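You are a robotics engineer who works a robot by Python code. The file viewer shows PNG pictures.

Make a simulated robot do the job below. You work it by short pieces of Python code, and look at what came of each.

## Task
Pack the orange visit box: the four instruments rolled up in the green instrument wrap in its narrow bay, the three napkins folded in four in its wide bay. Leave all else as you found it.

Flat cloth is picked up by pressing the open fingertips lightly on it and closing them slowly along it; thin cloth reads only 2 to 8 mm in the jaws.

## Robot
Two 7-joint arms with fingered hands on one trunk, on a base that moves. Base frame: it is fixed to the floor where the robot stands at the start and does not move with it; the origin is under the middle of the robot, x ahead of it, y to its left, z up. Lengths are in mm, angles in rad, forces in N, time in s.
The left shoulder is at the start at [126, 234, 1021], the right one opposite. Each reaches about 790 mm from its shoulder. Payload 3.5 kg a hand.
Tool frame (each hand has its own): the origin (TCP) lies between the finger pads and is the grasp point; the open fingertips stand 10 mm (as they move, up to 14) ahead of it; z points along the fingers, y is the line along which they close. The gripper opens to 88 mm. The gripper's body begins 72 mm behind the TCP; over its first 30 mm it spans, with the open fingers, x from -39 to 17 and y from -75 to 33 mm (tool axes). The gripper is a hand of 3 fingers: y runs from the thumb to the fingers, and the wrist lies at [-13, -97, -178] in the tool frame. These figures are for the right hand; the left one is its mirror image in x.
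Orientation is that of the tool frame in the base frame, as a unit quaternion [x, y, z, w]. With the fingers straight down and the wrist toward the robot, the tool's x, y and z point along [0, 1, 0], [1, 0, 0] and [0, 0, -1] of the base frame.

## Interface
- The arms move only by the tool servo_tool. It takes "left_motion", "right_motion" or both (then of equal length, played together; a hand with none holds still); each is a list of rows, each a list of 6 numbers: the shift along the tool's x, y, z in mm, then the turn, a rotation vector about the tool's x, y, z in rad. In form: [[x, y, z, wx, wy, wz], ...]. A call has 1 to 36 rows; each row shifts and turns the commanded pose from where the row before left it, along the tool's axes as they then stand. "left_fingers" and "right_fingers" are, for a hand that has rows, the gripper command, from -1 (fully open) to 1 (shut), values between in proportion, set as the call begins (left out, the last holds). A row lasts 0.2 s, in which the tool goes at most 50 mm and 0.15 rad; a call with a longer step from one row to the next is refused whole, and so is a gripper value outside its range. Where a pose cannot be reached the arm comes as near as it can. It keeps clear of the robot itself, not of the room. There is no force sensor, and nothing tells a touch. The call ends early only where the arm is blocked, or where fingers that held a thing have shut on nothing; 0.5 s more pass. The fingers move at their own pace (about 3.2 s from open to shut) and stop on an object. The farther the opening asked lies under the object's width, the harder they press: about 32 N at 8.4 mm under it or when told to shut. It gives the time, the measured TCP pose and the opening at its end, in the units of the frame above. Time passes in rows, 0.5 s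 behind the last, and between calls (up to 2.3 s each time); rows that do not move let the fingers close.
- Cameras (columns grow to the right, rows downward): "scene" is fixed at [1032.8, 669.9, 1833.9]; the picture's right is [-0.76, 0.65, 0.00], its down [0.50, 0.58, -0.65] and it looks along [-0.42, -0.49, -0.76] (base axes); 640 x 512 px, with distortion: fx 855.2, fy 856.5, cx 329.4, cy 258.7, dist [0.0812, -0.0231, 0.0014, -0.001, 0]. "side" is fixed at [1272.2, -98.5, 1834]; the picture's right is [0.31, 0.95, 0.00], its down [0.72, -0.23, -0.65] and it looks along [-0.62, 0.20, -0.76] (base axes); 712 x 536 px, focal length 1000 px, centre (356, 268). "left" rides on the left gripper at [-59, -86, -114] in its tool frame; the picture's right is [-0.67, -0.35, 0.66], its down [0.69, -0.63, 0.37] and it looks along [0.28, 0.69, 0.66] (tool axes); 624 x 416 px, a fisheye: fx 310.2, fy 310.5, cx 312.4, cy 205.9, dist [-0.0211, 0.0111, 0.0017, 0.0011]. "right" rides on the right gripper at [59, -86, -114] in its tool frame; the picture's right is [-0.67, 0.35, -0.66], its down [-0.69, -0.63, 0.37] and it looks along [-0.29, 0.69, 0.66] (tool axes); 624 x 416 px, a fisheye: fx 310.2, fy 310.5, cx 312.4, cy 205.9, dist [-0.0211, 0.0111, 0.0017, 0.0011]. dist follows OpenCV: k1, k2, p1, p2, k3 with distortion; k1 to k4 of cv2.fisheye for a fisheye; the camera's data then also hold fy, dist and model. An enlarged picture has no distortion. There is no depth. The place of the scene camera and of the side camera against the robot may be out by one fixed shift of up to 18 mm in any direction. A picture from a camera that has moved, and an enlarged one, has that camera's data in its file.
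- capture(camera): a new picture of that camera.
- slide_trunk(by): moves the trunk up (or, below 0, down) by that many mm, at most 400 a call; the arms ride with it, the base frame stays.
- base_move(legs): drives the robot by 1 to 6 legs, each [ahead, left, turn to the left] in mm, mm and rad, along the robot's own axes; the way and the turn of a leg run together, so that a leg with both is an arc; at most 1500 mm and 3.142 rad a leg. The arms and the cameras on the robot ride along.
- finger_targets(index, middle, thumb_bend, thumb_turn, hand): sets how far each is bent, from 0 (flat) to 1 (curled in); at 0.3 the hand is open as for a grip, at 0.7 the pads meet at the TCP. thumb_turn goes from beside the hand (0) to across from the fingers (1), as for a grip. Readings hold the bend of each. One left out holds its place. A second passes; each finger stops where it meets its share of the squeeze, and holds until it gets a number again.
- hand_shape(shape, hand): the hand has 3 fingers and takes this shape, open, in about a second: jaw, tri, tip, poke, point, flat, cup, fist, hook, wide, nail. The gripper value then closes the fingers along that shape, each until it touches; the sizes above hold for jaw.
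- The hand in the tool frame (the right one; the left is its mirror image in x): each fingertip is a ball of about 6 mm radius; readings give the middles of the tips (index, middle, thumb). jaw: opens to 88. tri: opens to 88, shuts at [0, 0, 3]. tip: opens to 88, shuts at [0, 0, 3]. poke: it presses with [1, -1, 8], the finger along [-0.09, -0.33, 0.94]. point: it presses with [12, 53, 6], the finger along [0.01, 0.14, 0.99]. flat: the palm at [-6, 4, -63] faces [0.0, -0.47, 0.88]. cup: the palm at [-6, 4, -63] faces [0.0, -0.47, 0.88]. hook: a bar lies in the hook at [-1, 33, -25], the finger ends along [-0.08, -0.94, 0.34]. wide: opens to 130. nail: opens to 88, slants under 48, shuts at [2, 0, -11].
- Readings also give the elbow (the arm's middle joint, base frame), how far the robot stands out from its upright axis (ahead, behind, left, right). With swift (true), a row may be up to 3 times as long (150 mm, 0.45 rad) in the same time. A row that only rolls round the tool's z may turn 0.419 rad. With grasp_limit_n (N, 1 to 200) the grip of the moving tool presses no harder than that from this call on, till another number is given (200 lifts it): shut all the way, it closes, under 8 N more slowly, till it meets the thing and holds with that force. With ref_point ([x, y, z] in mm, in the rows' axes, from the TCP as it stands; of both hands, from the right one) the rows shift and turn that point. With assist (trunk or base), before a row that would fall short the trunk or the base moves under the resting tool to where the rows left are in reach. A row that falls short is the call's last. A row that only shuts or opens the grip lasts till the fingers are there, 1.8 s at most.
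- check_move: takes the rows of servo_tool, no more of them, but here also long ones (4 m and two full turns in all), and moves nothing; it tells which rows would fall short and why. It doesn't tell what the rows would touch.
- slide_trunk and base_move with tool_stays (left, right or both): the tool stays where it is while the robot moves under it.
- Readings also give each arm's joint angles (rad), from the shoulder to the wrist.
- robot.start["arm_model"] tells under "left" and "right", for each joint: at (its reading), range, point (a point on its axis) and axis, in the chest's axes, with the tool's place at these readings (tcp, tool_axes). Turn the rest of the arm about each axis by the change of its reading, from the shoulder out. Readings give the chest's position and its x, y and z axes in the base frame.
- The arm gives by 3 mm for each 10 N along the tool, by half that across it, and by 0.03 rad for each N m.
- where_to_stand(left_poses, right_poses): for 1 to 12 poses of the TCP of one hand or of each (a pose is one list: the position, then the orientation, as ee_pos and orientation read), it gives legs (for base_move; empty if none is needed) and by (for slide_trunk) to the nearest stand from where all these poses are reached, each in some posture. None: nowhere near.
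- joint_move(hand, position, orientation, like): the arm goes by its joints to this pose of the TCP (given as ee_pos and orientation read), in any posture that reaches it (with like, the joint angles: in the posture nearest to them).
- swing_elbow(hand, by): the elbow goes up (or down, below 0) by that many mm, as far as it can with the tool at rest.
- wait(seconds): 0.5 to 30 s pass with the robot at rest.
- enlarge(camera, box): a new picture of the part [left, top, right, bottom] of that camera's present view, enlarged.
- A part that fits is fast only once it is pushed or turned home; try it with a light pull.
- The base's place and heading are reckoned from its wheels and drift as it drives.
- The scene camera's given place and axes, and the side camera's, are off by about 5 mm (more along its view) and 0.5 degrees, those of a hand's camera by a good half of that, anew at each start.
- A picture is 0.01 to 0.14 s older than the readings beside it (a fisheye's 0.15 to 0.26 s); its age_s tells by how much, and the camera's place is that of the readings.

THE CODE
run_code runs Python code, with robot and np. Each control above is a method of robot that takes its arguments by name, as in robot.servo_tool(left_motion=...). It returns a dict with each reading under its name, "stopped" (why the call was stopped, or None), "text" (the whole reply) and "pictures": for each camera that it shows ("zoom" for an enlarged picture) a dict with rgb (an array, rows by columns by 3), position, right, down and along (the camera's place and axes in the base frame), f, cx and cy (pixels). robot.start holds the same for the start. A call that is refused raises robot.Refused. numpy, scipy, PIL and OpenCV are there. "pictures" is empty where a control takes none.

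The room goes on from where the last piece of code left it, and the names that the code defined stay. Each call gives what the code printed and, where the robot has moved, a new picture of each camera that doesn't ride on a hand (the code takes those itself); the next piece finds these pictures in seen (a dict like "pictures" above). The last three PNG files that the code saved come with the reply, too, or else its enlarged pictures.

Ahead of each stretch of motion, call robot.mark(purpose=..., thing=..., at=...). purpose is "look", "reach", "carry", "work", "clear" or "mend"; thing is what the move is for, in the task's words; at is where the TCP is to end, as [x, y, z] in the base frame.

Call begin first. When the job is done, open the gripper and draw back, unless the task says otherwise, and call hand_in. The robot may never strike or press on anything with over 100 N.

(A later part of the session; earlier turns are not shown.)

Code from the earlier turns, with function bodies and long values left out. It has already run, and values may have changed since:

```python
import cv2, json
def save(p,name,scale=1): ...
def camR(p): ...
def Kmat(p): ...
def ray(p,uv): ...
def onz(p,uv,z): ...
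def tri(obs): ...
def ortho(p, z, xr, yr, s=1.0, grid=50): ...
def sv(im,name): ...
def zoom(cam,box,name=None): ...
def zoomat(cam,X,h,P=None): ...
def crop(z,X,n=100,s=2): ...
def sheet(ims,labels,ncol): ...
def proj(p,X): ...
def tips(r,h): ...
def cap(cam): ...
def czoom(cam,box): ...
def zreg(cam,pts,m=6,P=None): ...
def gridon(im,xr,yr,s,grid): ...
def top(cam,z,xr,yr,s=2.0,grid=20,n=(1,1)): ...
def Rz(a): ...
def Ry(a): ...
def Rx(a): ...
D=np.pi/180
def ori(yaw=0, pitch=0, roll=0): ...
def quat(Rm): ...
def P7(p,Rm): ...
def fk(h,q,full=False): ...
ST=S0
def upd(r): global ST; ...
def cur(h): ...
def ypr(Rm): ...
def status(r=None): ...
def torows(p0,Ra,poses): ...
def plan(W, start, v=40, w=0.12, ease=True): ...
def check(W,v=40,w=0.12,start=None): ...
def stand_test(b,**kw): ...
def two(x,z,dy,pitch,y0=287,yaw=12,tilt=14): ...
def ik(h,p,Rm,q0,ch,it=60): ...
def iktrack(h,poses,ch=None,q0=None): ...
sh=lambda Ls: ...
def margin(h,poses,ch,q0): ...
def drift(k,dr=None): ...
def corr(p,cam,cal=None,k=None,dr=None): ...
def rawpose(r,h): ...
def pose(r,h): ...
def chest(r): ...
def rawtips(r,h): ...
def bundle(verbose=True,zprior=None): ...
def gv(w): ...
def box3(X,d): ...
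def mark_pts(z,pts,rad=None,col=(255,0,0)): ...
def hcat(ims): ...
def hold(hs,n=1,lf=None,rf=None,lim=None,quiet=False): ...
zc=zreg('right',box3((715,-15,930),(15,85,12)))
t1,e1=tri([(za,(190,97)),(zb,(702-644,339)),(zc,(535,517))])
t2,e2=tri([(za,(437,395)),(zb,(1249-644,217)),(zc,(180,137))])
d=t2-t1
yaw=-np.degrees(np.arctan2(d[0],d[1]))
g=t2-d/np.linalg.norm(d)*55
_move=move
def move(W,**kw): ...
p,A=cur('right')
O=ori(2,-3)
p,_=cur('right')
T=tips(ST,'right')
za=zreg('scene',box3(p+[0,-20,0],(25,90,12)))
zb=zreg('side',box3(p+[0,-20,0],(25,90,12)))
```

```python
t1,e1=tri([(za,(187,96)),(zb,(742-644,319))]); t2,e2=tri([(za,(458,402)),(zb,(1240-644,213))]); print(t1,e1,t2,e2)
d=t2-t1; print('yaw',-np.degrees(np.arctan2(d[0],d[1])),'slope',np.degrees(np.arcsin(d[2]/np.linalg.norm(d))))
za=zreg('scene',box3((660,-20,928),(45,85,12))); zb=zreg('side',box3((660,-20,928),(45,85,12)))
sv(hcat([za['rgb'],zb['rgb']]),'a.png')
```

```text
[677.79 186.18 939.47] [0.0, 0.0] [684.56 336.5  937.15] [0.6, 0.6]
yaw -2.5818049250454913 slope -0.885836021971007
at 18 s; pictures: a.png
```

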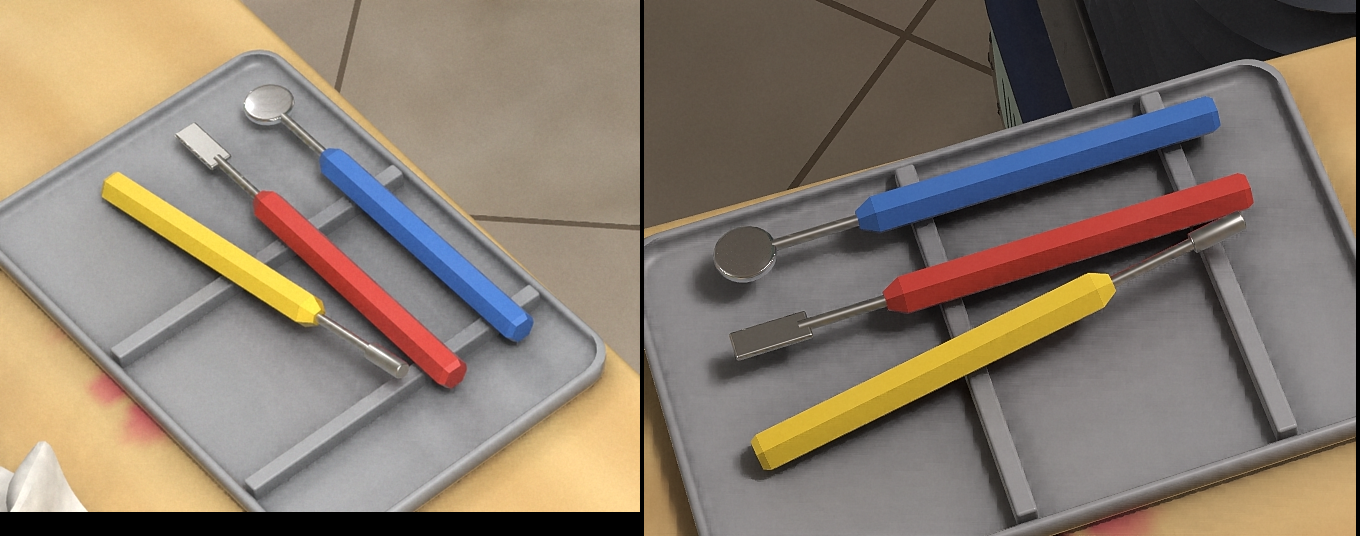

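```python
def ends(pa,pb,pc,pd):
    t1,e1=tri([(za,pa),(zb,(pb[0]-644,pb[1]))]); t2,e2=tri([(za,pc),(zb,(pd[0]-644,pd[1]))]); d=t2-t1
    yaw=-np.degrees(np.arctan2(d[0],d[1])); sl=np.degrees(np.arcsin(d[2]/np.linalg.norm(d))); print(t1,e1,t2,e2,'yaw',round(yaw,1),'slope',round(sl,1),'len',np.linalg.norm(d).round(1)); return t1,t2,yaw,sl
Y=ends((110,183),(757,455),(403,370),(1243,220))
Rd=ends((185,128),(732,347),(455,374),(1249,187))
Bl=ends((329,159),(862,217),(521,328),(1216,111))
robot.mark(purpose='carry',thing='black instrument',at=[684,282,922.5])
O=ori(4.5,-3)
move(dict(right=[((684,282,922.3),O)]),v=7)
robot.mark(purpose='clear',thing='black instrument',at=[684,282,950])
r=hold(['right'],1,rf=gv(19))
u=(Y[1]-Y[0])/np.linalg.norm(Y[1]-Y[0]); gy=Y[0]+u*45; print(gy)
Oy=ori(Y[2],-3,Y[3]); print(Oy[:,0],u)
robot.mark(purpose='reach',thing='yellow instrument',at=list(gy+[0,0,3.3]))
move(dict(right=[((684,281,950),O),((686,240,972),O),(gy+[0,25,55],Oy),(gy-Oy[:,2]*26,Oy)]),v=[18,35,44,25])
sv(hcat([top('side',916.5,(600,800),(130,440),2.2,20),top('right',gy[2],(640,740),(-120,20),4,20)]),'a.png')
```

```text
[695.1  -98.47 919.18] [0.1, 0.1] [672.82  48.   936.41] [0.2, 0.2] yaw 8.6 slope 6.6 len 149.2
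[662.87 -98.01 925.34] [0.1, 0.1] [656.95  54.43 927.64] [0.0, 0.0] yaw 2.2 slope 0.9 len 152.6
[631.78 -53.55 924.99] [0.6, 0.6] [628.25  52.99 927.52] [0.0, 0.0] yaw 1.9 slope 1.4 len 106.6
right 4 rows -> [684.2, 281.4, 922.7] [4.2, -3.0, -0.2] err [0.2, -0.6, 0.4] w 7.1 bend [0.66, 0.66, 0.67, 1.0] elb [531.0, -7.0, 1195.0]
["right joints allow a turn about the tool's z of: [3.142, -0.873]"]
right grip [684.6, 281.7, 922.2] w 17.3 bend [0.61, 0.6, 0.62, 1.0] tips [[5.2, 16.2, 4.3], [-10.0, 15.1, 3.5], [1.0, -16.0, 3.0]] t 20.3 None
[688.38 -54.28 924.38]
[-0.16  0.98  0.12] [-0.15  0.98  0.12]
right 13 rows -> [688.7, -58.3, 949.1] [9.0, -3.1, 6.8] err [1.2, -0.8, -1.1] w 17.0 bend [0.62, 0.6, 0.62, 1.0] elb [338.0, -228.0, 1210.0]
["right joints allow a turn about the tool's z of: [6.109, 0.0]"]
at 23 s; pictures: scene, side, a.png
```

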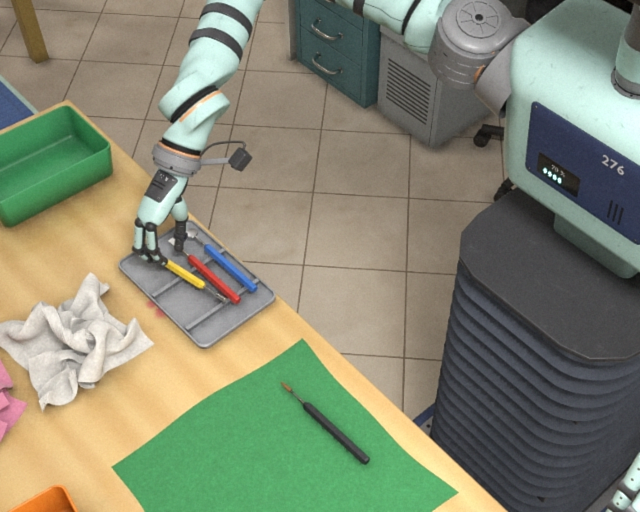

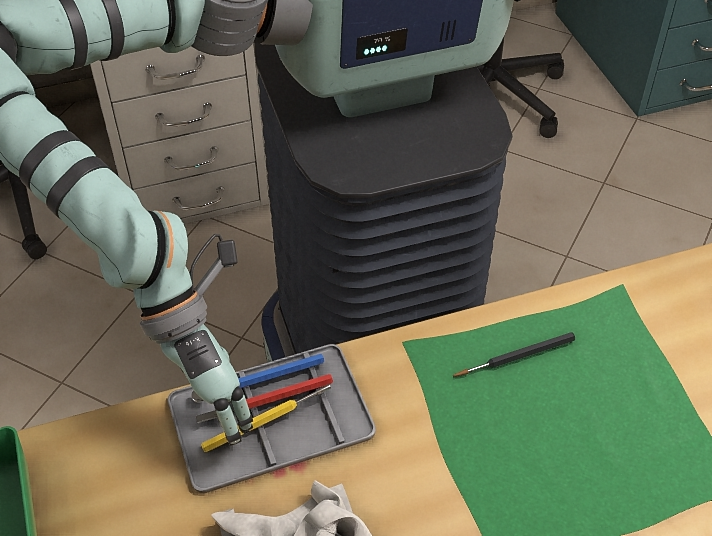

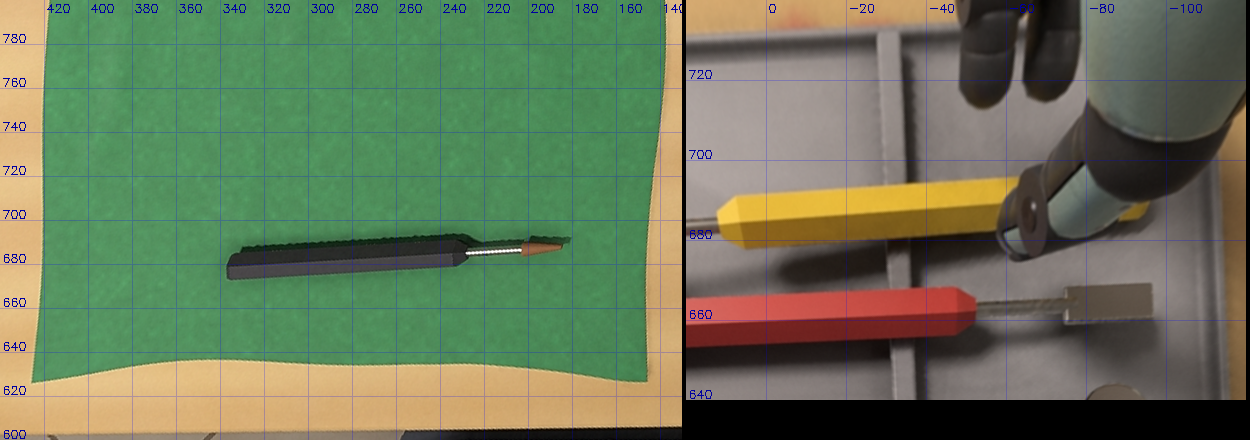

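```python
g=gy+[0.4,0,0]-Oy[:,2]*3.0
move(dict(right=[(g,Oy)]),v=8)
r=hold(['right'],1,rf=1,lim=5)
p,_=cur('right'); T=tips(ST,'right'); print(T.round(1))
sv(hcat([zreg('scene',box3(p,(25,70,12)))['rgb'],mark_pts(zreg('right',box3(p,(30,30,10))),T)]),'a.png')
```

```text
right 4 rows -> [688.7, -53.9, 927.4] [9.0, -3.1, 6.8] err [-0.0, 0.8, 0.0] w 17.0 bend [0.62, 0.6, 0.62, 1.0] elb [345.0, -227.0, 1203.0]
["right joints allow a turn about the tool's z of: [6.109, 0.0]"]
right grip [688.8, -53.8, 927.6] w 6.5 bend [0.67, 0.67, 0.67, 1.0] tips [[4.7, 9.0, 4.6], [-10.5, 9.7, 3.1], [-0.4, -12.6, 3.1]] t 26.5 None
[[697.  -47.2 924.1]
 [700.1 -62.2 923.8]
 [676.5 -55.7 923.8]]
at 27 s; pictures: scene, side, a.png
```

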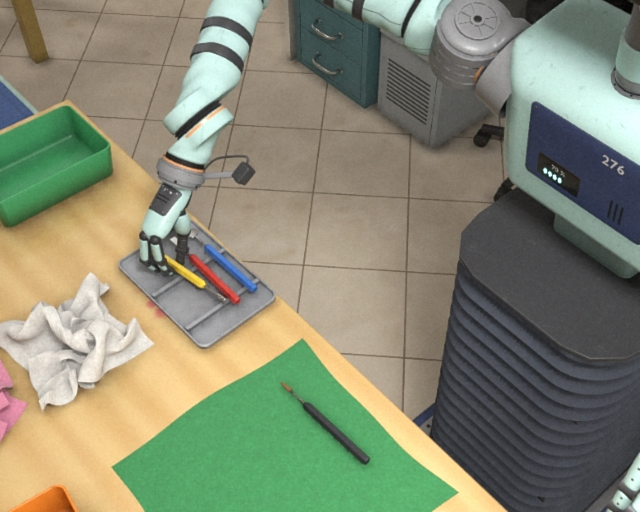

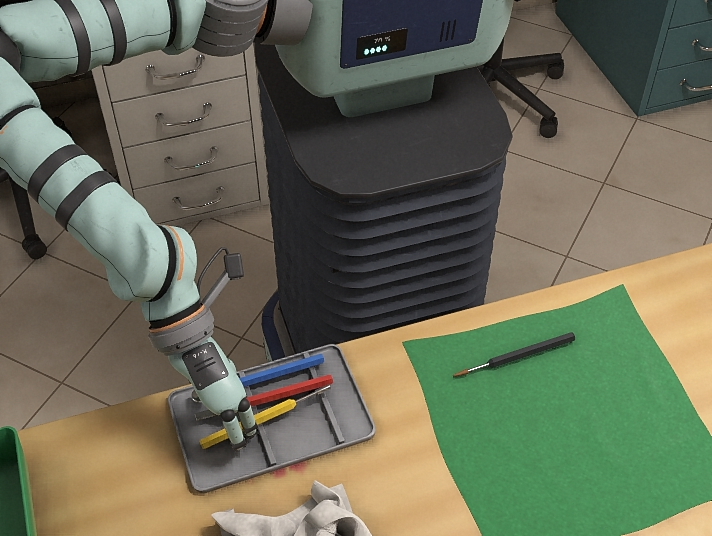

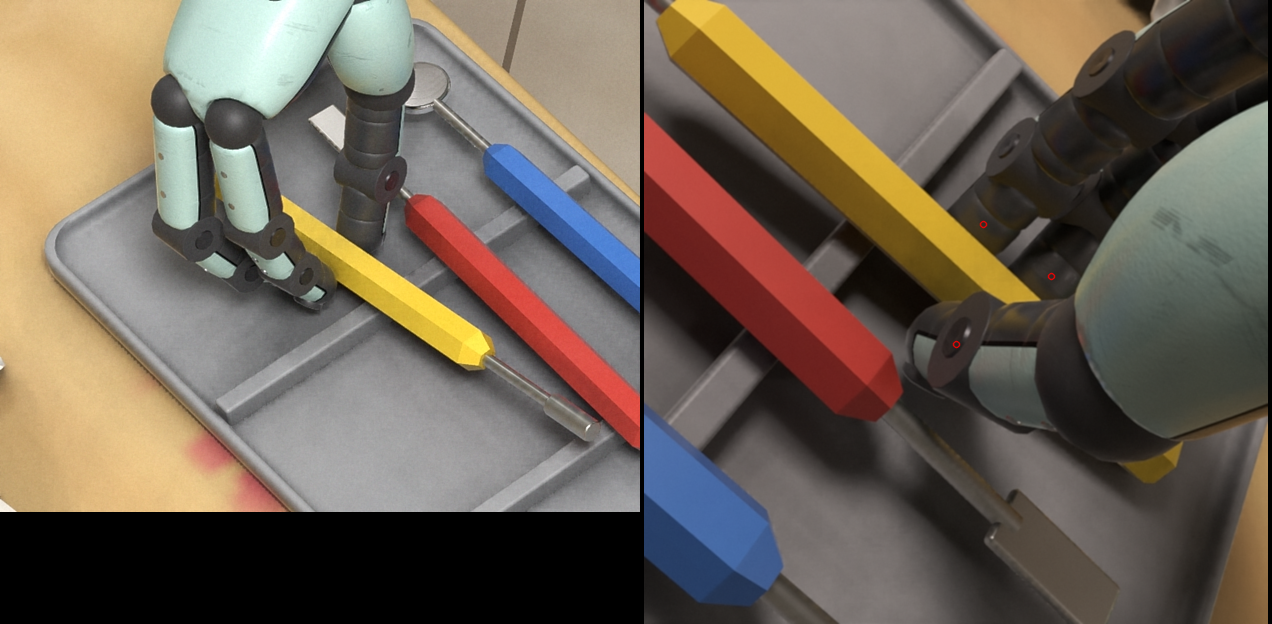

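```python
robot.mark(purpose='carry',thing='yellow instrument',at=[709,282,922.5])
p,A=cur('right'); O=ori(3,-3)
move(dict(right=[(p+[1,0,22],A),((693,10,975),ori(7,-3,4)),((709,255,965),O),((709,282,936),O)]),v=[10,28,42,22])
def seg_color(im,name):
    hsv=cv2.cvtColor(np.asarray(im).astype(np.uint8),cv2.COLOR_RGB2HSV).astype(int); H,S,V=hsv[...,0],hsv[...,1],hsv[...,2]
    return {'yellow':(H>=20)&(H<=32)&(S>150)&(V>90),'red':((H<6)|(H>172))&(S>130)&(V>60),'blue':(H>100)&(H<118)&(S>110)&(V>70)}[name]
def axis3(name,X,dd=(30,90,15)):
    # the handle's axis from its colour in both fixed cameras
    N=[]
    for cam in('scene','side'):
        z=zreg(cam,box3(X,dd)); m=cv2.morphologyEx(seg_color(z['rgb'],name).astype(np.uint8),cv2.MORPH_OPEN,np.ones((3,3)))
        v,u=np.nonzero(m); c0=np.array([u.mean(),v.mean()]); U=np.c_[u,v]-c0; e=np.linalg.svd(U[::5],full_matrices=False)[2][0]; n=np.array([-e[1],e[0]]); s=U@e; t=U@n
        a=s<s.min()+0.2*np.ptp(s); b=s>s.max()-0.2*np.ptp(s)
        pa=c0+e*s[a].mean()+n*t[a].mean(); pb=c0+e*s[b].mean()+n*t[b].mean()
        ra,rb=ray(z,[pa,pb]); nn=np.cross(ra,rb); N.append((nn/np.linalg.norm(nn),z['position'],z))
    out=[]
    for y in(X[1]-40,X[1]+40):
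        A_=np.array([N[0][0],N[1][0],[0,1,0]]); out.append(np.linalg.solve(A_,[N[0][0]@N[0][1],N[1][0]@N[1][1],y]))
    d=out[1]-out[0]; yaw=-np.degrees(np.arctan2(d[0],d[1])); sl=np.degrees(np.arctan2(d[2],d[1]))
    print(name,'mid',(out[0]+out[1])/2,'yaw',round(yaw,1),'slope',round(sl,1)); return (out[0]+out[1])/2,yaw,sl,[n[2]['rgb'] for n in N]
m_,yw,sl,ims=axis3('yellow',cur('right')[0]); sv(hcat(ims),'a.png')
```

```text
right 14 rows -> [711.3, 281.8, 934.2] [2.7, -3.1, -0.4] err [2.3, -0.2, -1.8] w 5.4 bend [0.67, 0.67, 0.67, 1.0] elb [531.0, -1.0, 1196.0]
["right joints allow a turn about the tool's z of: [1.92, -0.873]"]
yellow mid [706.89 281.84 931.43] yaw -0.5 slope 1.8
at 30 s; pictures: scene, side, a.png
```

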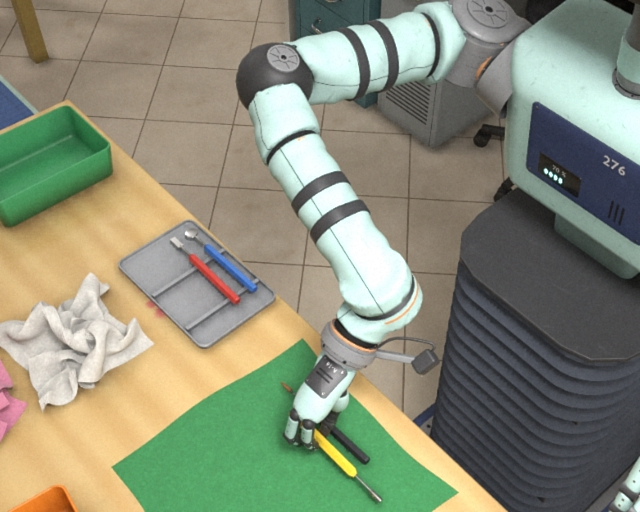

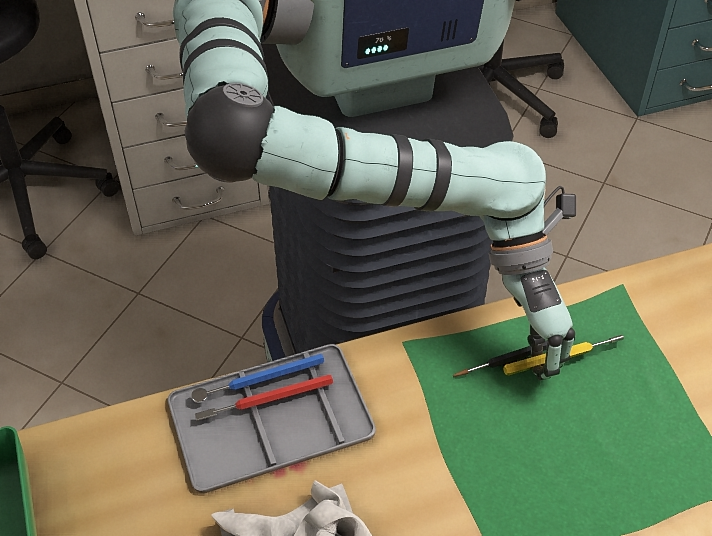

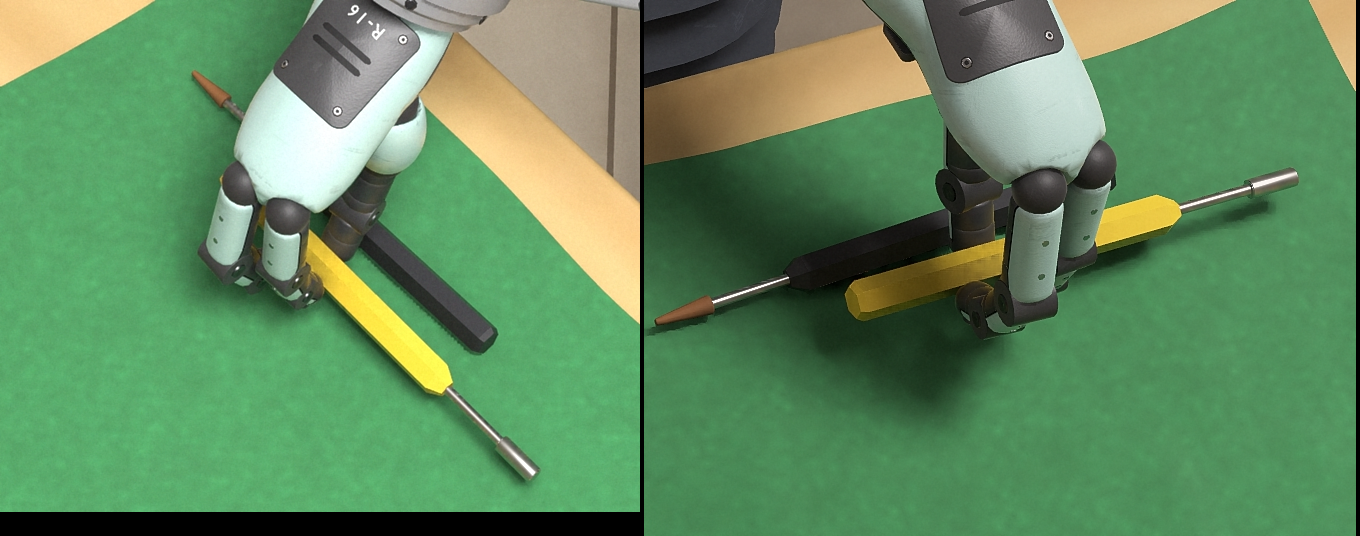

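```python
def place_and_go(x,y,yaw,name,nxt=None,nname=None):
    O=ori(yaw,-3)
    robot.mark(purpose='carry',thing=name,at=[x,y,922.5])
    move(dict(right=[((x,y,922.5),O)]),v=6)
    robot.mark(purpose='clear',thing=name,at=[x+3,y,950])
    move(dict(right=[((x+3,y,923),O)]),v=1.2,rf=gv(19),pad=1)
    if nxt is not None:
        g,Og=nxt
        robot.mark(purpose='reach',thing=nname,at=list(g))
        move(dict(right=[((x+3,y-1,950),O),((x-5,y-42,972),O),(g+[3,25,50],Og),(g+[0,0,22],Og)]),v=[18,35,44,25])
        move(dict(right=[(g,Og)]),v=8)
        hold(['right'],1,rf=1,lim=5)
        p,_=cur('right'); T=tips(ST,'right'); print(T.round(1))
        sv(hcat([zreg('scene',box3(p,(25,70,12)))['rgb'],mark_pts(zreg('right',box3(p,(30,30,10))),T)]),'a.png')
place_and_go(710.5,282,4,'yellow instrument',(np.array([660.3,-1,929.5]),ori(2.2,-3)),'red instrument')
```

```text
right 2 rows -> [710.4, 281.4, 922.6] [4.2, -2.9, 0.2] err [-0.1, -0.6, 0.1] w 5.4 bend [0.67, 0.67, 0.67, 1.0] elb [532.0, -5.0, 1188.0]
["right joints allow a turn about the tool's z of: [1.92, -0.873]"]
right 5 rows -> [713.3, 283.2, 923.3] [3.8, -3.0, -0.2] err [-0.2, 1.2, 0.3] w 15.0 bend [0.61, 0.6, 0.63, 1.0] elb [532.0, -1.0, 1188.0]
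["right joints allow a turn about the tool's z of: [1.92, -0.873]"]
right 11 rows -> [660.3, -1.5, 951.3] [2.1, -3.0, 0.0] err [0.0, -0.5, -0.2] w 17.0 bend [0.61, 0.61, 0.63, 1.0] elb [362.0, -216.0, 1217.0]
["right joints allow a turn about the tool's z of: [6.109, -0.524]"]
right 4 rows -> [660.1, -0.3, 929.4] [2.1, -3.0, 0.0] err [-0.2, 0.7, -0.1] w 17.0 bend [0.61, 0.61, 0.63, 1.0] elb [369.0, -215.0, 1208.0]
["right joints allow a turn about the tool's z of: [6.109, -0.524]"]
right grip [660.1, -0.4, 929.7] w 8.8 bend [0.66, 0.65, 0.66, 1.0] tips [[4.7, 11.8, 3.8], [-9.2, 10.8, 2.6], [0.2, -9.7, 2.7]] t 37.8 None
[[671.9   4.7 926.5]
 [671.4  -9.2 927.7]
 [650.6  -0.5 926.5]]
at 38 s; pictures: scene, side, a.png
```

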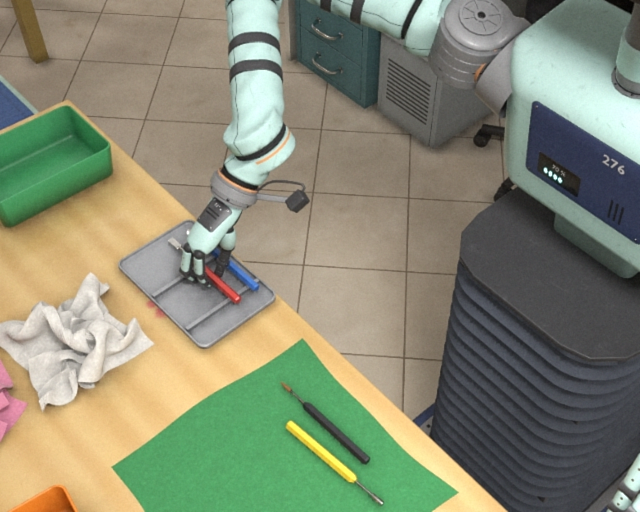

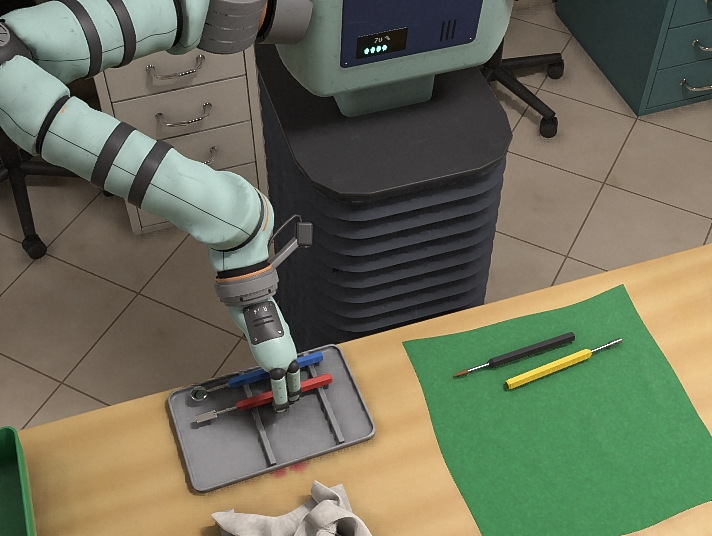

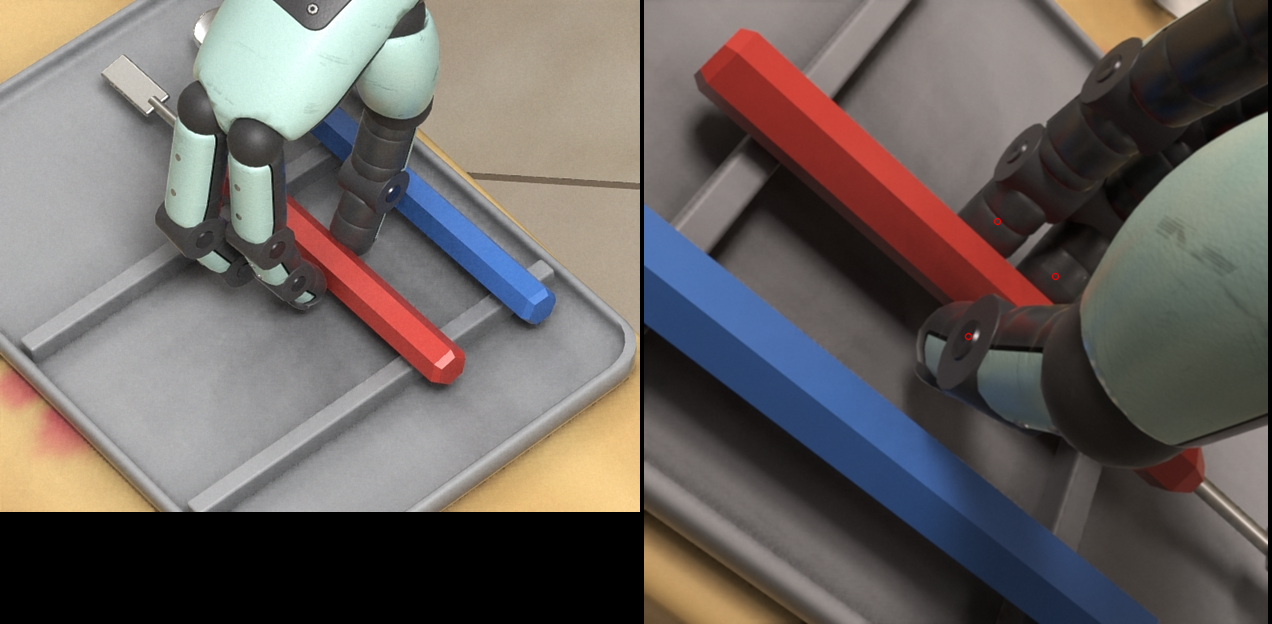

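```python
m_,yw,sl,ims=axis3('yellow',(712,285,917))
x=m_[0]+25.5
robot.mark(purpose='carry',thing='red instrument',at=[x,282,922.5])
p,A=cur('right'); O=ori(3,-3)
move(dict(right=[(p+[2,0,22],A),((675,60,975),A),((x-3,255,965),O),((x,282,936),O)]),v=[10,28,42,22])
m2,yw2,sl2,ims=axis3('red',cur('right')[0]); sv(hcat(ims),'a.png')
mb,ywb,slb,ims=axis3('blue',(630,-1,926),(20,70,10)); sv(hcat(ims),'b.png')
```

```text
yellow mid [716.07 285.   923.02] yaw 4.6 slope 3.6
right 13 rows -> [740.5, 282.5, 935.5] [3.2, -3.0, -0.0] err [-1.1, 0.5, -0.5] w 8.5 bend [0.66, 0.66, 0.67, 1.0] elb [533.0, 4.0, 1192.0]
["right joints allow a turn about the tool's z of: [1.571, -0.698]"]
red mid [738.91 282.45 933.15] yaw 9.0 slope -11.6
blue mid [628.97  -1.   929.31] yaw 3.1 slope -0.2
at 41 s; pictures: scene, side, a.png, b.png
```

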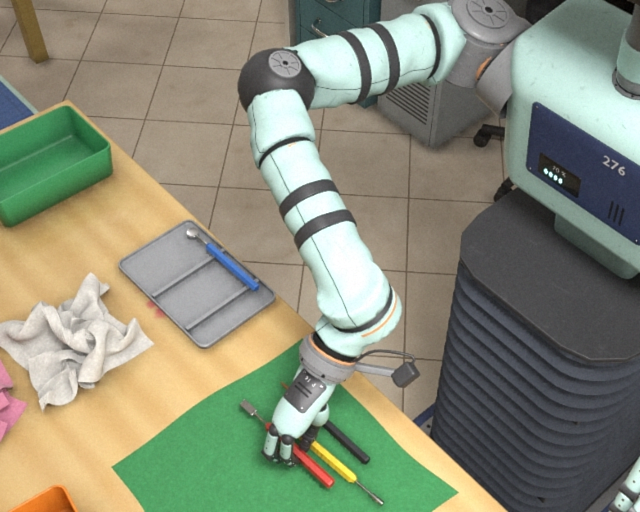

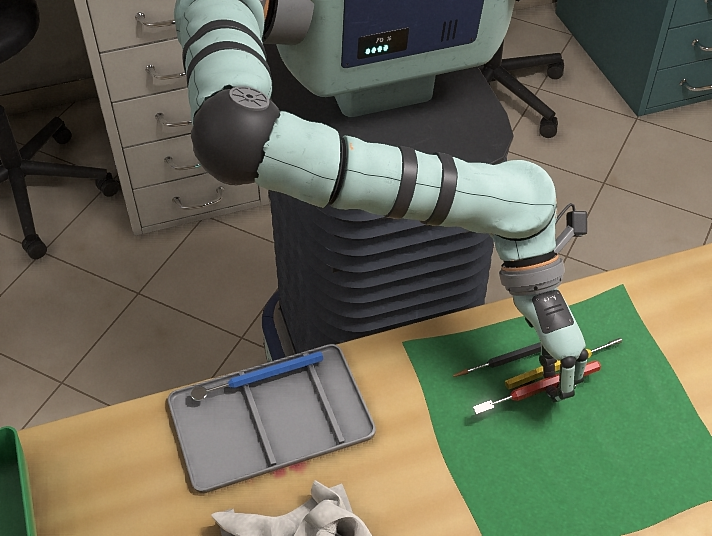

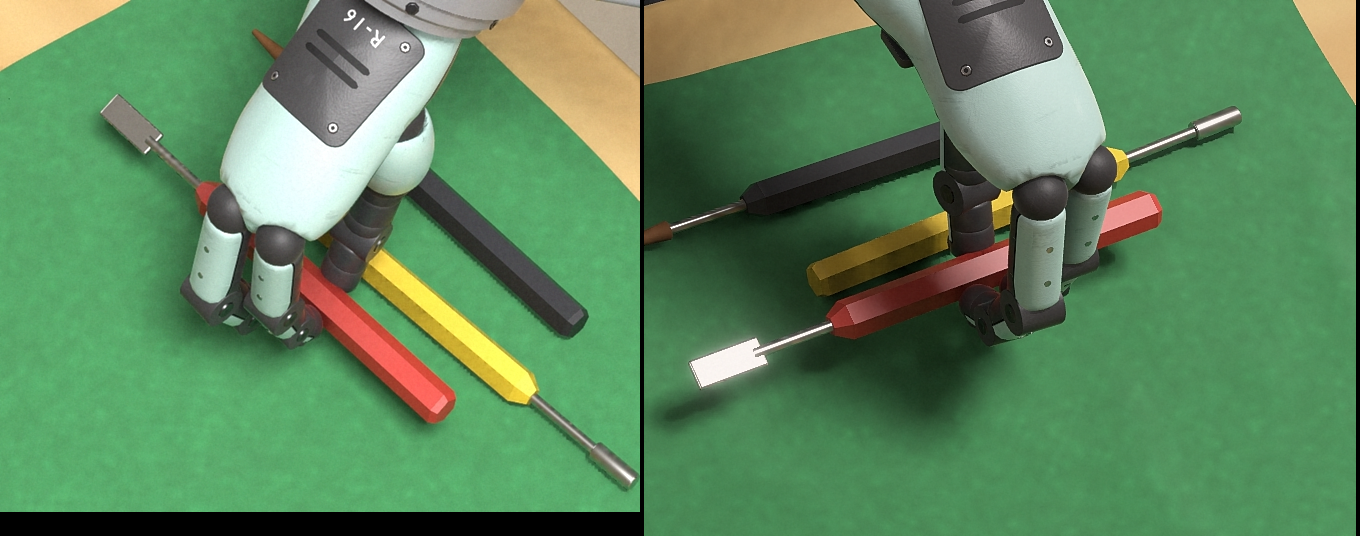

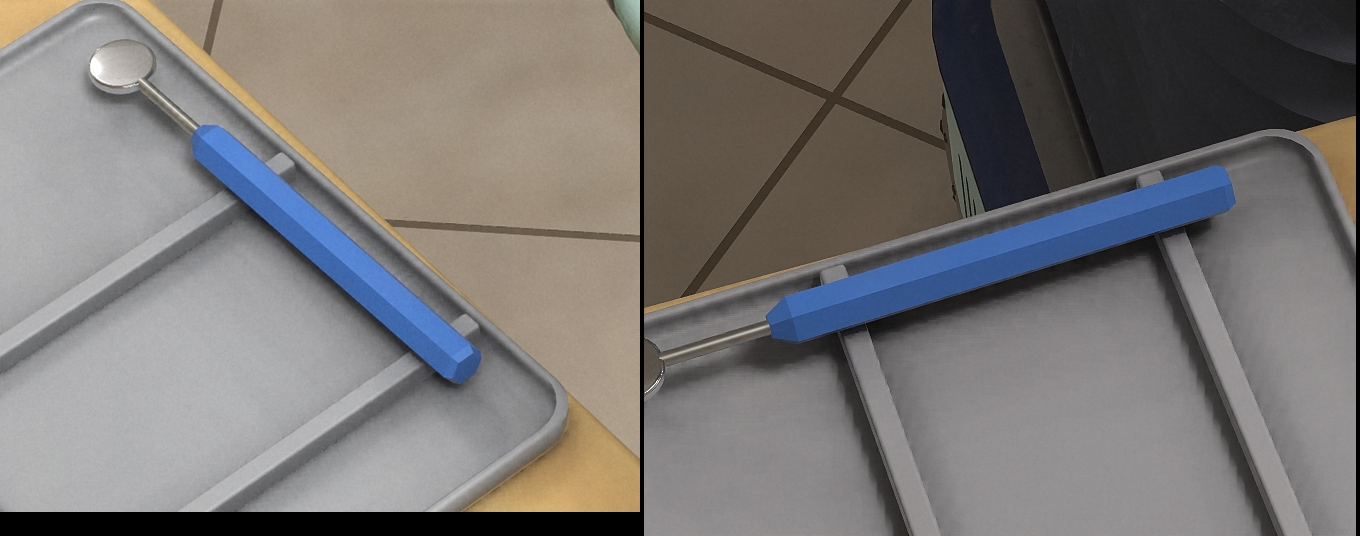

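```python
za=zreg('scene',box3(cur('right')[0],(30,90,15))); zb=zreg('side',box3(cur('right')[0],(30,90,15)))
ends((109,103),(695,375),(441,406),(1157,207))
def axisz(name,X,dd=(20,70,10),cam='side'):
    z=zreg(cam,box3(X,dd)); m=cv2.morphologyEx(seg_color(z['rgb'],name).astype(np.uint8),cv2.MORPH_OPEN,np.ones((3,3)))
    v,u=np.nonzero(m); Pp=onz(z,np.c_[u,v][::7],X[2]); k=np.polyfit(Pp[:,1],Pp[:,0],1)
    print(name,cam,'x at y',round(np.polyval(k,X[1]),1),'yaw',round(-np.degrees(np.arctan(k[0])),1),'y',Pp[:,1].min().round(),Pp[:,1].max().round()); return np.polyval(k,X[1]),-np.degrees(np.arctan(k[0]))
xb,yb=axisz('blue',(630,-1,926.5)); axisz('blue',(630,-1,926.5),cam='scene'); axisz('yellow',(712,285,916.5))
```

```text
[747.15 185.39 933.39] [0.0, 0.0] [735.74 335.79 936.24] [0.5, 0.5] yaw 4.3 slope 1.1 len 150.9
blue side x at y 627.0 yaw 3.0 y -55.0 53.0
blue scene x at y 627.7 yaw 2.7 y -56.0 56.0
yellow side x at y 711.2 yaw 4.0 y 238.0 344.0
at 41 s; pictures: 214_zoom.png, 216_zoom.png, 218_zoom.png
```

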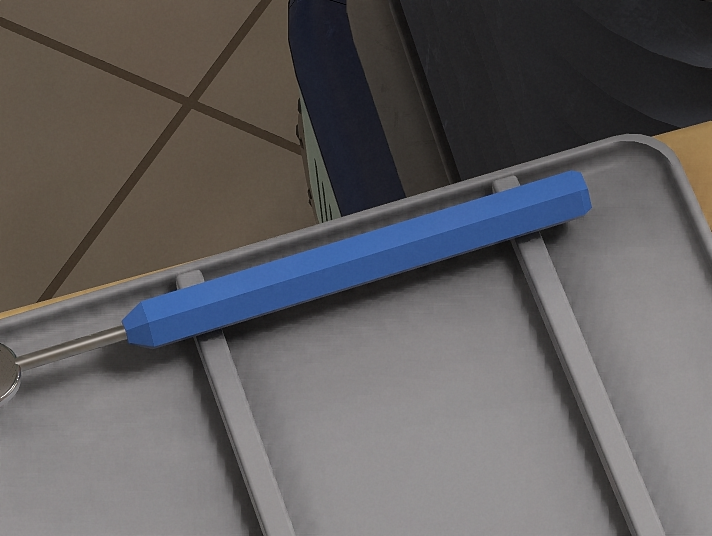

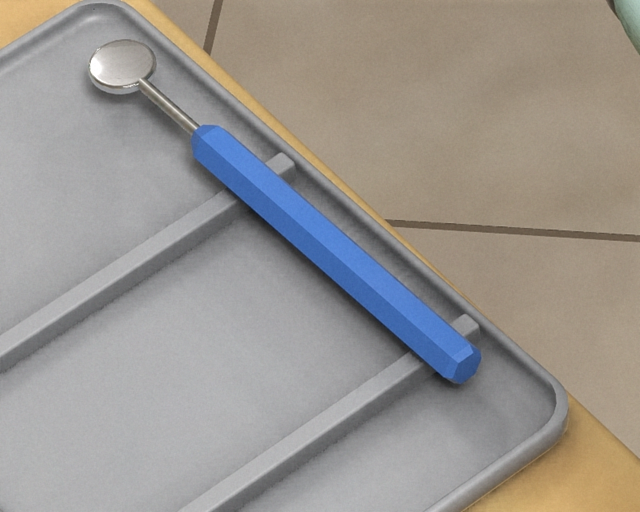

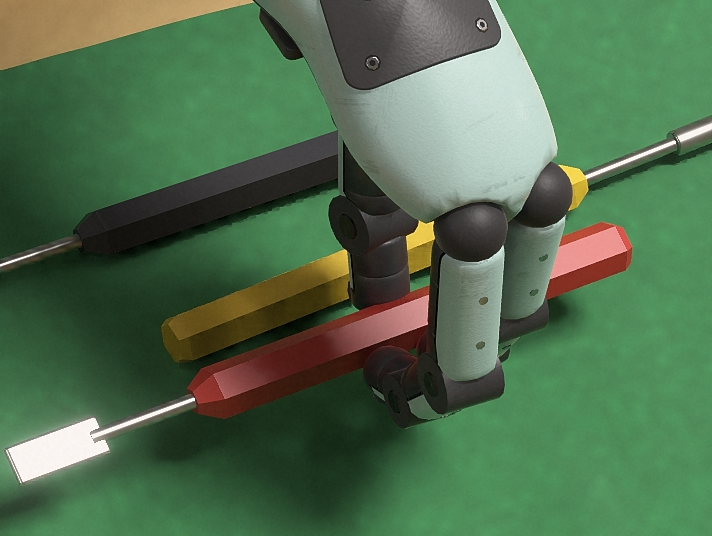

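```python
place_and_go(735.5,283,1.5,'red instrument',(np.array([627.2,-2,929.5]),ori(3,-3)),'blue instrument')
xr,_=axisz('red',(737,285,916.5))
```

```text
right 4 rows -> [735.6, 282.5, 922.2] [1.7, -2.8, -0.1] err [0.1, -0.5, -0.3] w 8.5 bend [0.66, 0.66, 0.67, 1.0] elb [534.0, 8.0, 1186.0]
["right joints allow a turn about the tool's z of: [1.571, -0.873]"]
right 5 rows -> [738.0, 283.2, 922.9] [1.2, -3.1, 0.1] err [-0.5, 0.2, -0.1] w 17.3 bend [0.62, 0.62, 0.62, 1.0] elb [534.0, 9.0, 1186.0]
["right joints allow a turn about the tool's z of: [1.571, -0.873]"]
right 12 rows -> [628.5, -1.7, 952.2] [3.4, -3.0, 0.2] err [1.3, 0.3, 0.7] w 18.4 bend [0.62, 0.61, 0.62, 1.0] elb [339.0, -225.0, 1223.0]
["right joints allow a turn about the tool's z of: [6.109, -0.524]"]
right 4 rows -> [626.9, -2.0, 929.3] [2.9, -3.3, -0.3] err [-0.3, -0.0, -0.2] w 18.4 bend [0.62, 0.61, 0.62, 1.0] elb [347.0, -224.0, 1214.0]
["right joints allow a turn about the tool's z of: [6.109, -0.524]"]
right grip [626.6, -2.0, 929.4] w 8.2 bend [0.67, 0.66, 0.65, 1.0] tips [[4.7, 8.1, 3.9], [-8.5, 9.7, 2.8], [1.2, -11.1, 1.7]] t 49.9 None
[[634.7   3.1 925.9]
 [636.9 -10.  927.2]
 [615.6  -1.4 927.1]]
red side x at y 737.9 yaw 4.0 y 230.0 339.0
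at 50 s; pictures: scene, side, a.png
```

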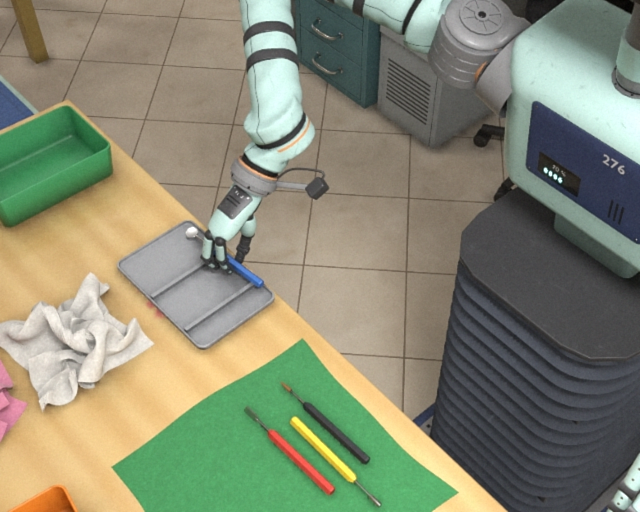

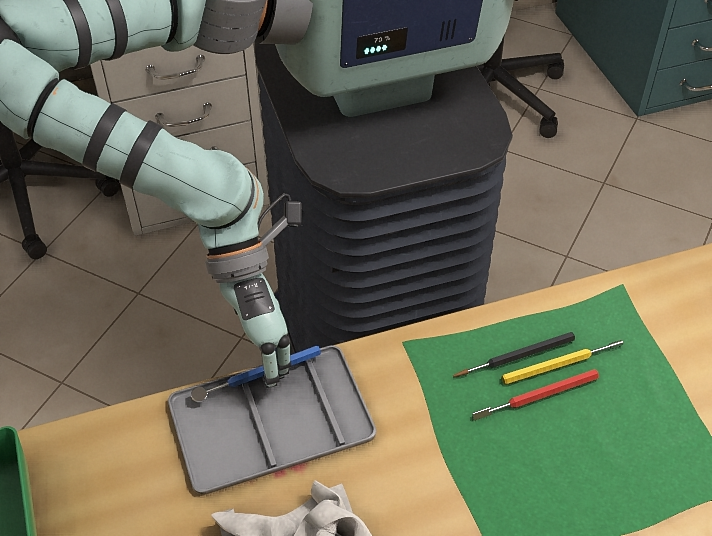

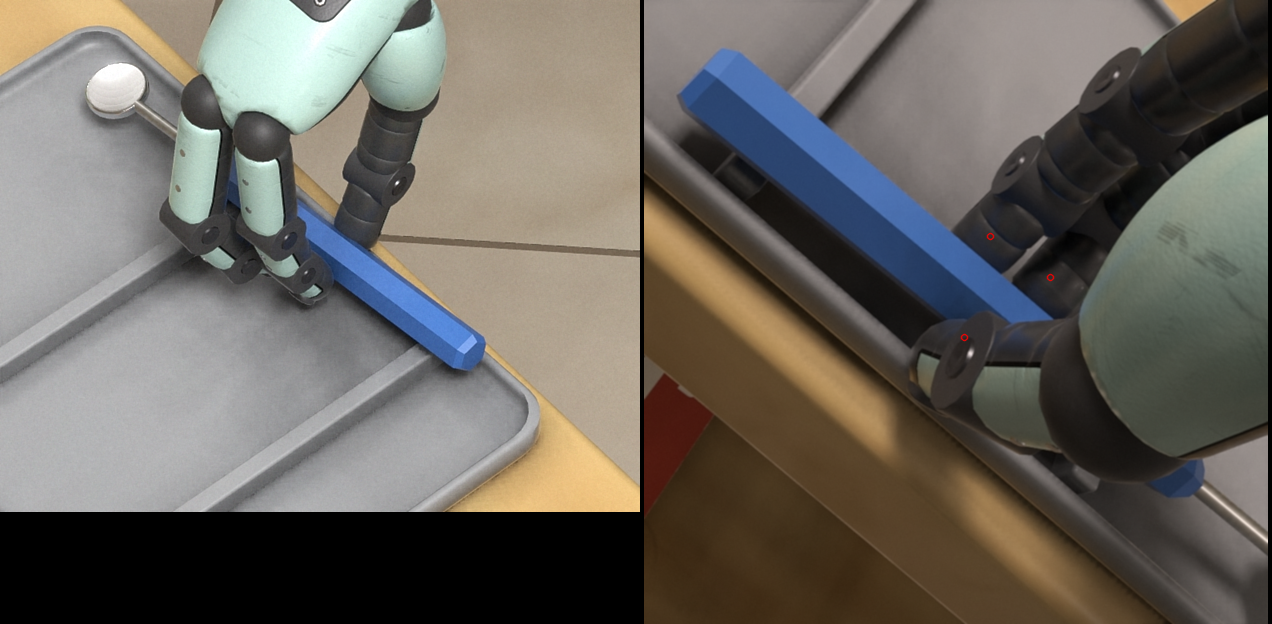

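```python
xy_,_=axisz('yellow',(708,285,916.5)); x=(xy_+xr)/2+1
robot.mark(purpose='carry',thing='blue instrument',at=[x,283,933.5])
p,A=cur('right'); O=ori(-2,-3)
move(dict(right=[(p+[0,0,22],A),((642,60,975),A),((x-5,255,968),O),((x,283,942),O)]),v=[8,28,42,22])
za=zreg('scene',box3(cur('right')[0]+[0,-15,-8],(35,90,15))); zb=zreg('side',box3(cur('right')[0]+[0,-15,-8],(35,90,15)))
sv(hcat([za['rgb'],zb['rgb']]),'a.png')
```

```text
yellow side x at y 708.3 yaw 2.4 y 236.0 344.0
right 13 rows -> [724.8, 282.7, 942.0] [-2.2, -2.6, 0.0] err [0.7, -0.3, 0.0] w 5.4 bend [0.68, 0.68, 0.67, 1.0] elb [532.0, 10.0, 1201.0]
["right joints allow a turn about the tool's z of: [1.745, -0.873]"]
at 54 s; pictures: scene, side, a.png
```

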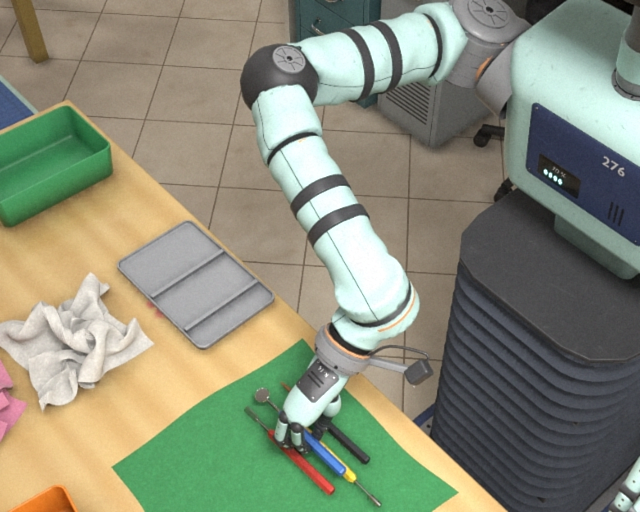

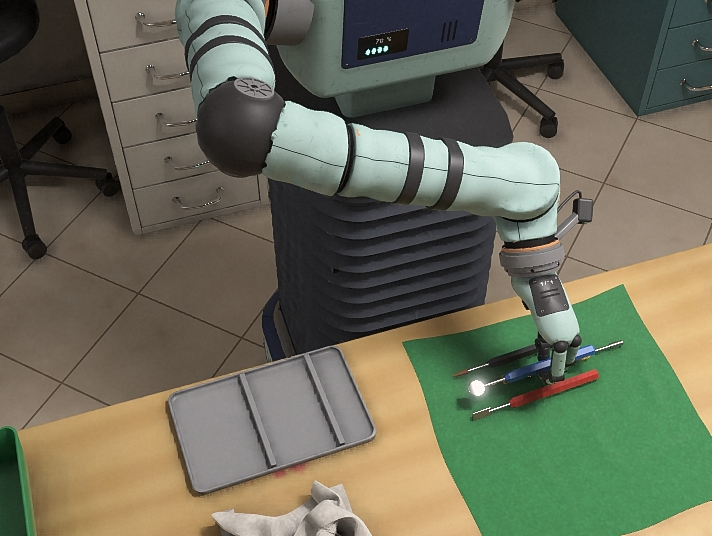

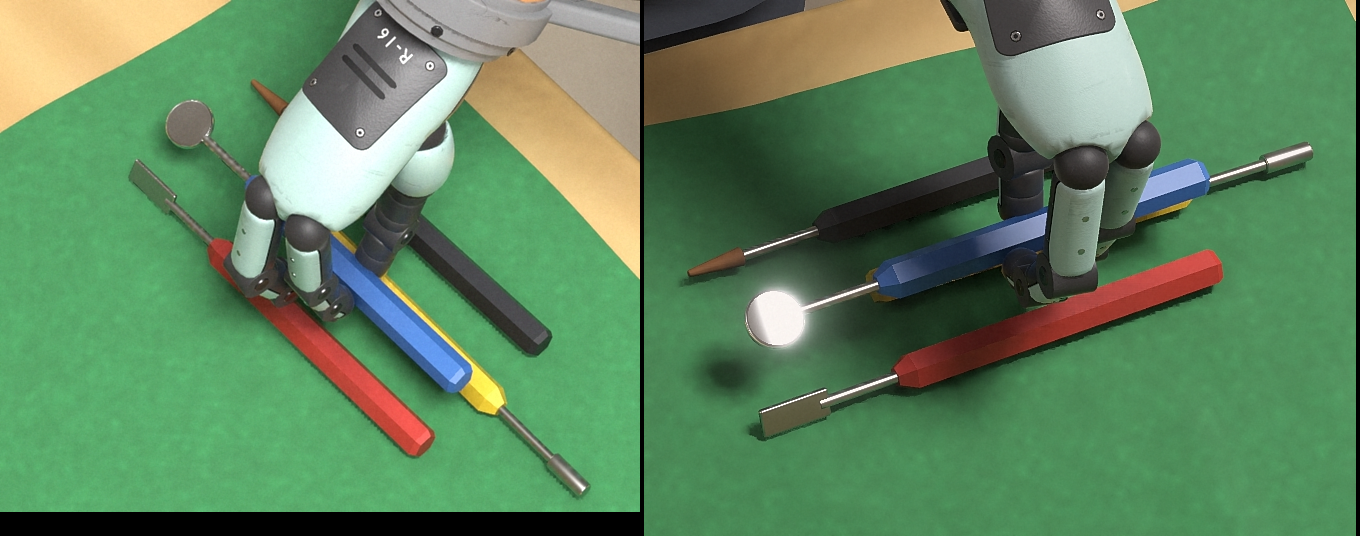

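```python
O=ori(-1.5,-3)
move(dict(right=[((724,283,933.7),O)]),v=5)
robot.mark(purpose='clear',thing='blue instrument',at=[724,283,934])
hold(['right'],1,rf=gv(24))
def greenmask(im):
    hsv=cv2.cvtColor(np.asarray(im).astype(np.uint8),cv2.COLOR_RGB2HSV).astype(int); return (hsv[...,0]>45)&(hsv[...,0]<85)&(hsv[...,1]>90)
im=top('side',910.7,(600,800),(130,440),3,0,(1,2)); gm=greenmask(im)
for y in (160,202,240,287,330,372,410): 
    c_=int((440-y)*3); rr=np.nonzero(gm[:,c_])[0]; print(y,round(800-rr.max()/3,1) if len(rr) else None,end='; ')
sv(gridon(im,(600,800),(130,440),3,20),'a.png')
OL=ori(-10,-3); OR=ori(10,-3)
W=dict(left=[((630,520,1090),ori(-4,-1)),((645,385,975),OL),((648,372,940),OL)],right=[((720,280,960),O),((660,212,965),OR),((646,202,940),OR)])
move(W,chk=True)
print(check(dict(left=W['left']+[((648,372,919),OL),((700,372,980),Ry(15*D)@OL),((770,372,925),Ry(30*D)@OL)],right=W['right']+[((648,202,919),OR),((700,202,980),Ry(15*D)@OR),((770,202,925),Ry(30*D)@OR)])))
```

```text
right 2 rows -> [724.1, 282.6, 933.4] [-1.7, -3.3, -0.0] err [0.1, -0.4, -0.3] w 5.4 bend [0.68, 0.68, 0.67, 1.0] elb [533.0, 10.0, 1196.0]
["right joints allow a turn about the tool's z of: [1.745, -0.873]"]
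right grip [724.2, 282.6, 933.6] w 24.5 bend [0.59, 0.59, 0.59, 1.0] tips [[4.6, 18.1, 3.4], [-10.0, 18.1, 3.1], [-0.2, -18.8, 3.3]] t 55.9 None
160 623.7; 202 629.3; 240 631.3; 287 630.7; 330 708.7; 372 631.7; 410 625.3; 10 rows; every row is in reach
left fingertips at the last pose, as now bent (base frame): [[692.0, 358.0, 943.0], [695.0, 371.0, 942.0], [595.0, 380.0, 938.0]]
right fingertips at the last pose, as now bent (base frame): [[660.0, 210.0, 938.0], [663.0, 195.0, 938.0], [625.0, 199.0, 936.0]]
every row is in reach
left fingertips at the last pose, as now bent (base frame): [[808.0, 358.0, 904.0], [811.0, 371.0, 901.0], [722.0, 380.0, 948.0]]
right fingertips at the last pose, as now bent (base frame): [[781.0, 211.0, 914.0], [783.0, 196.0, 913.0], [749.0, 199.0, 930.0]]
at 56 s; pictures: scene, side, a.png
```

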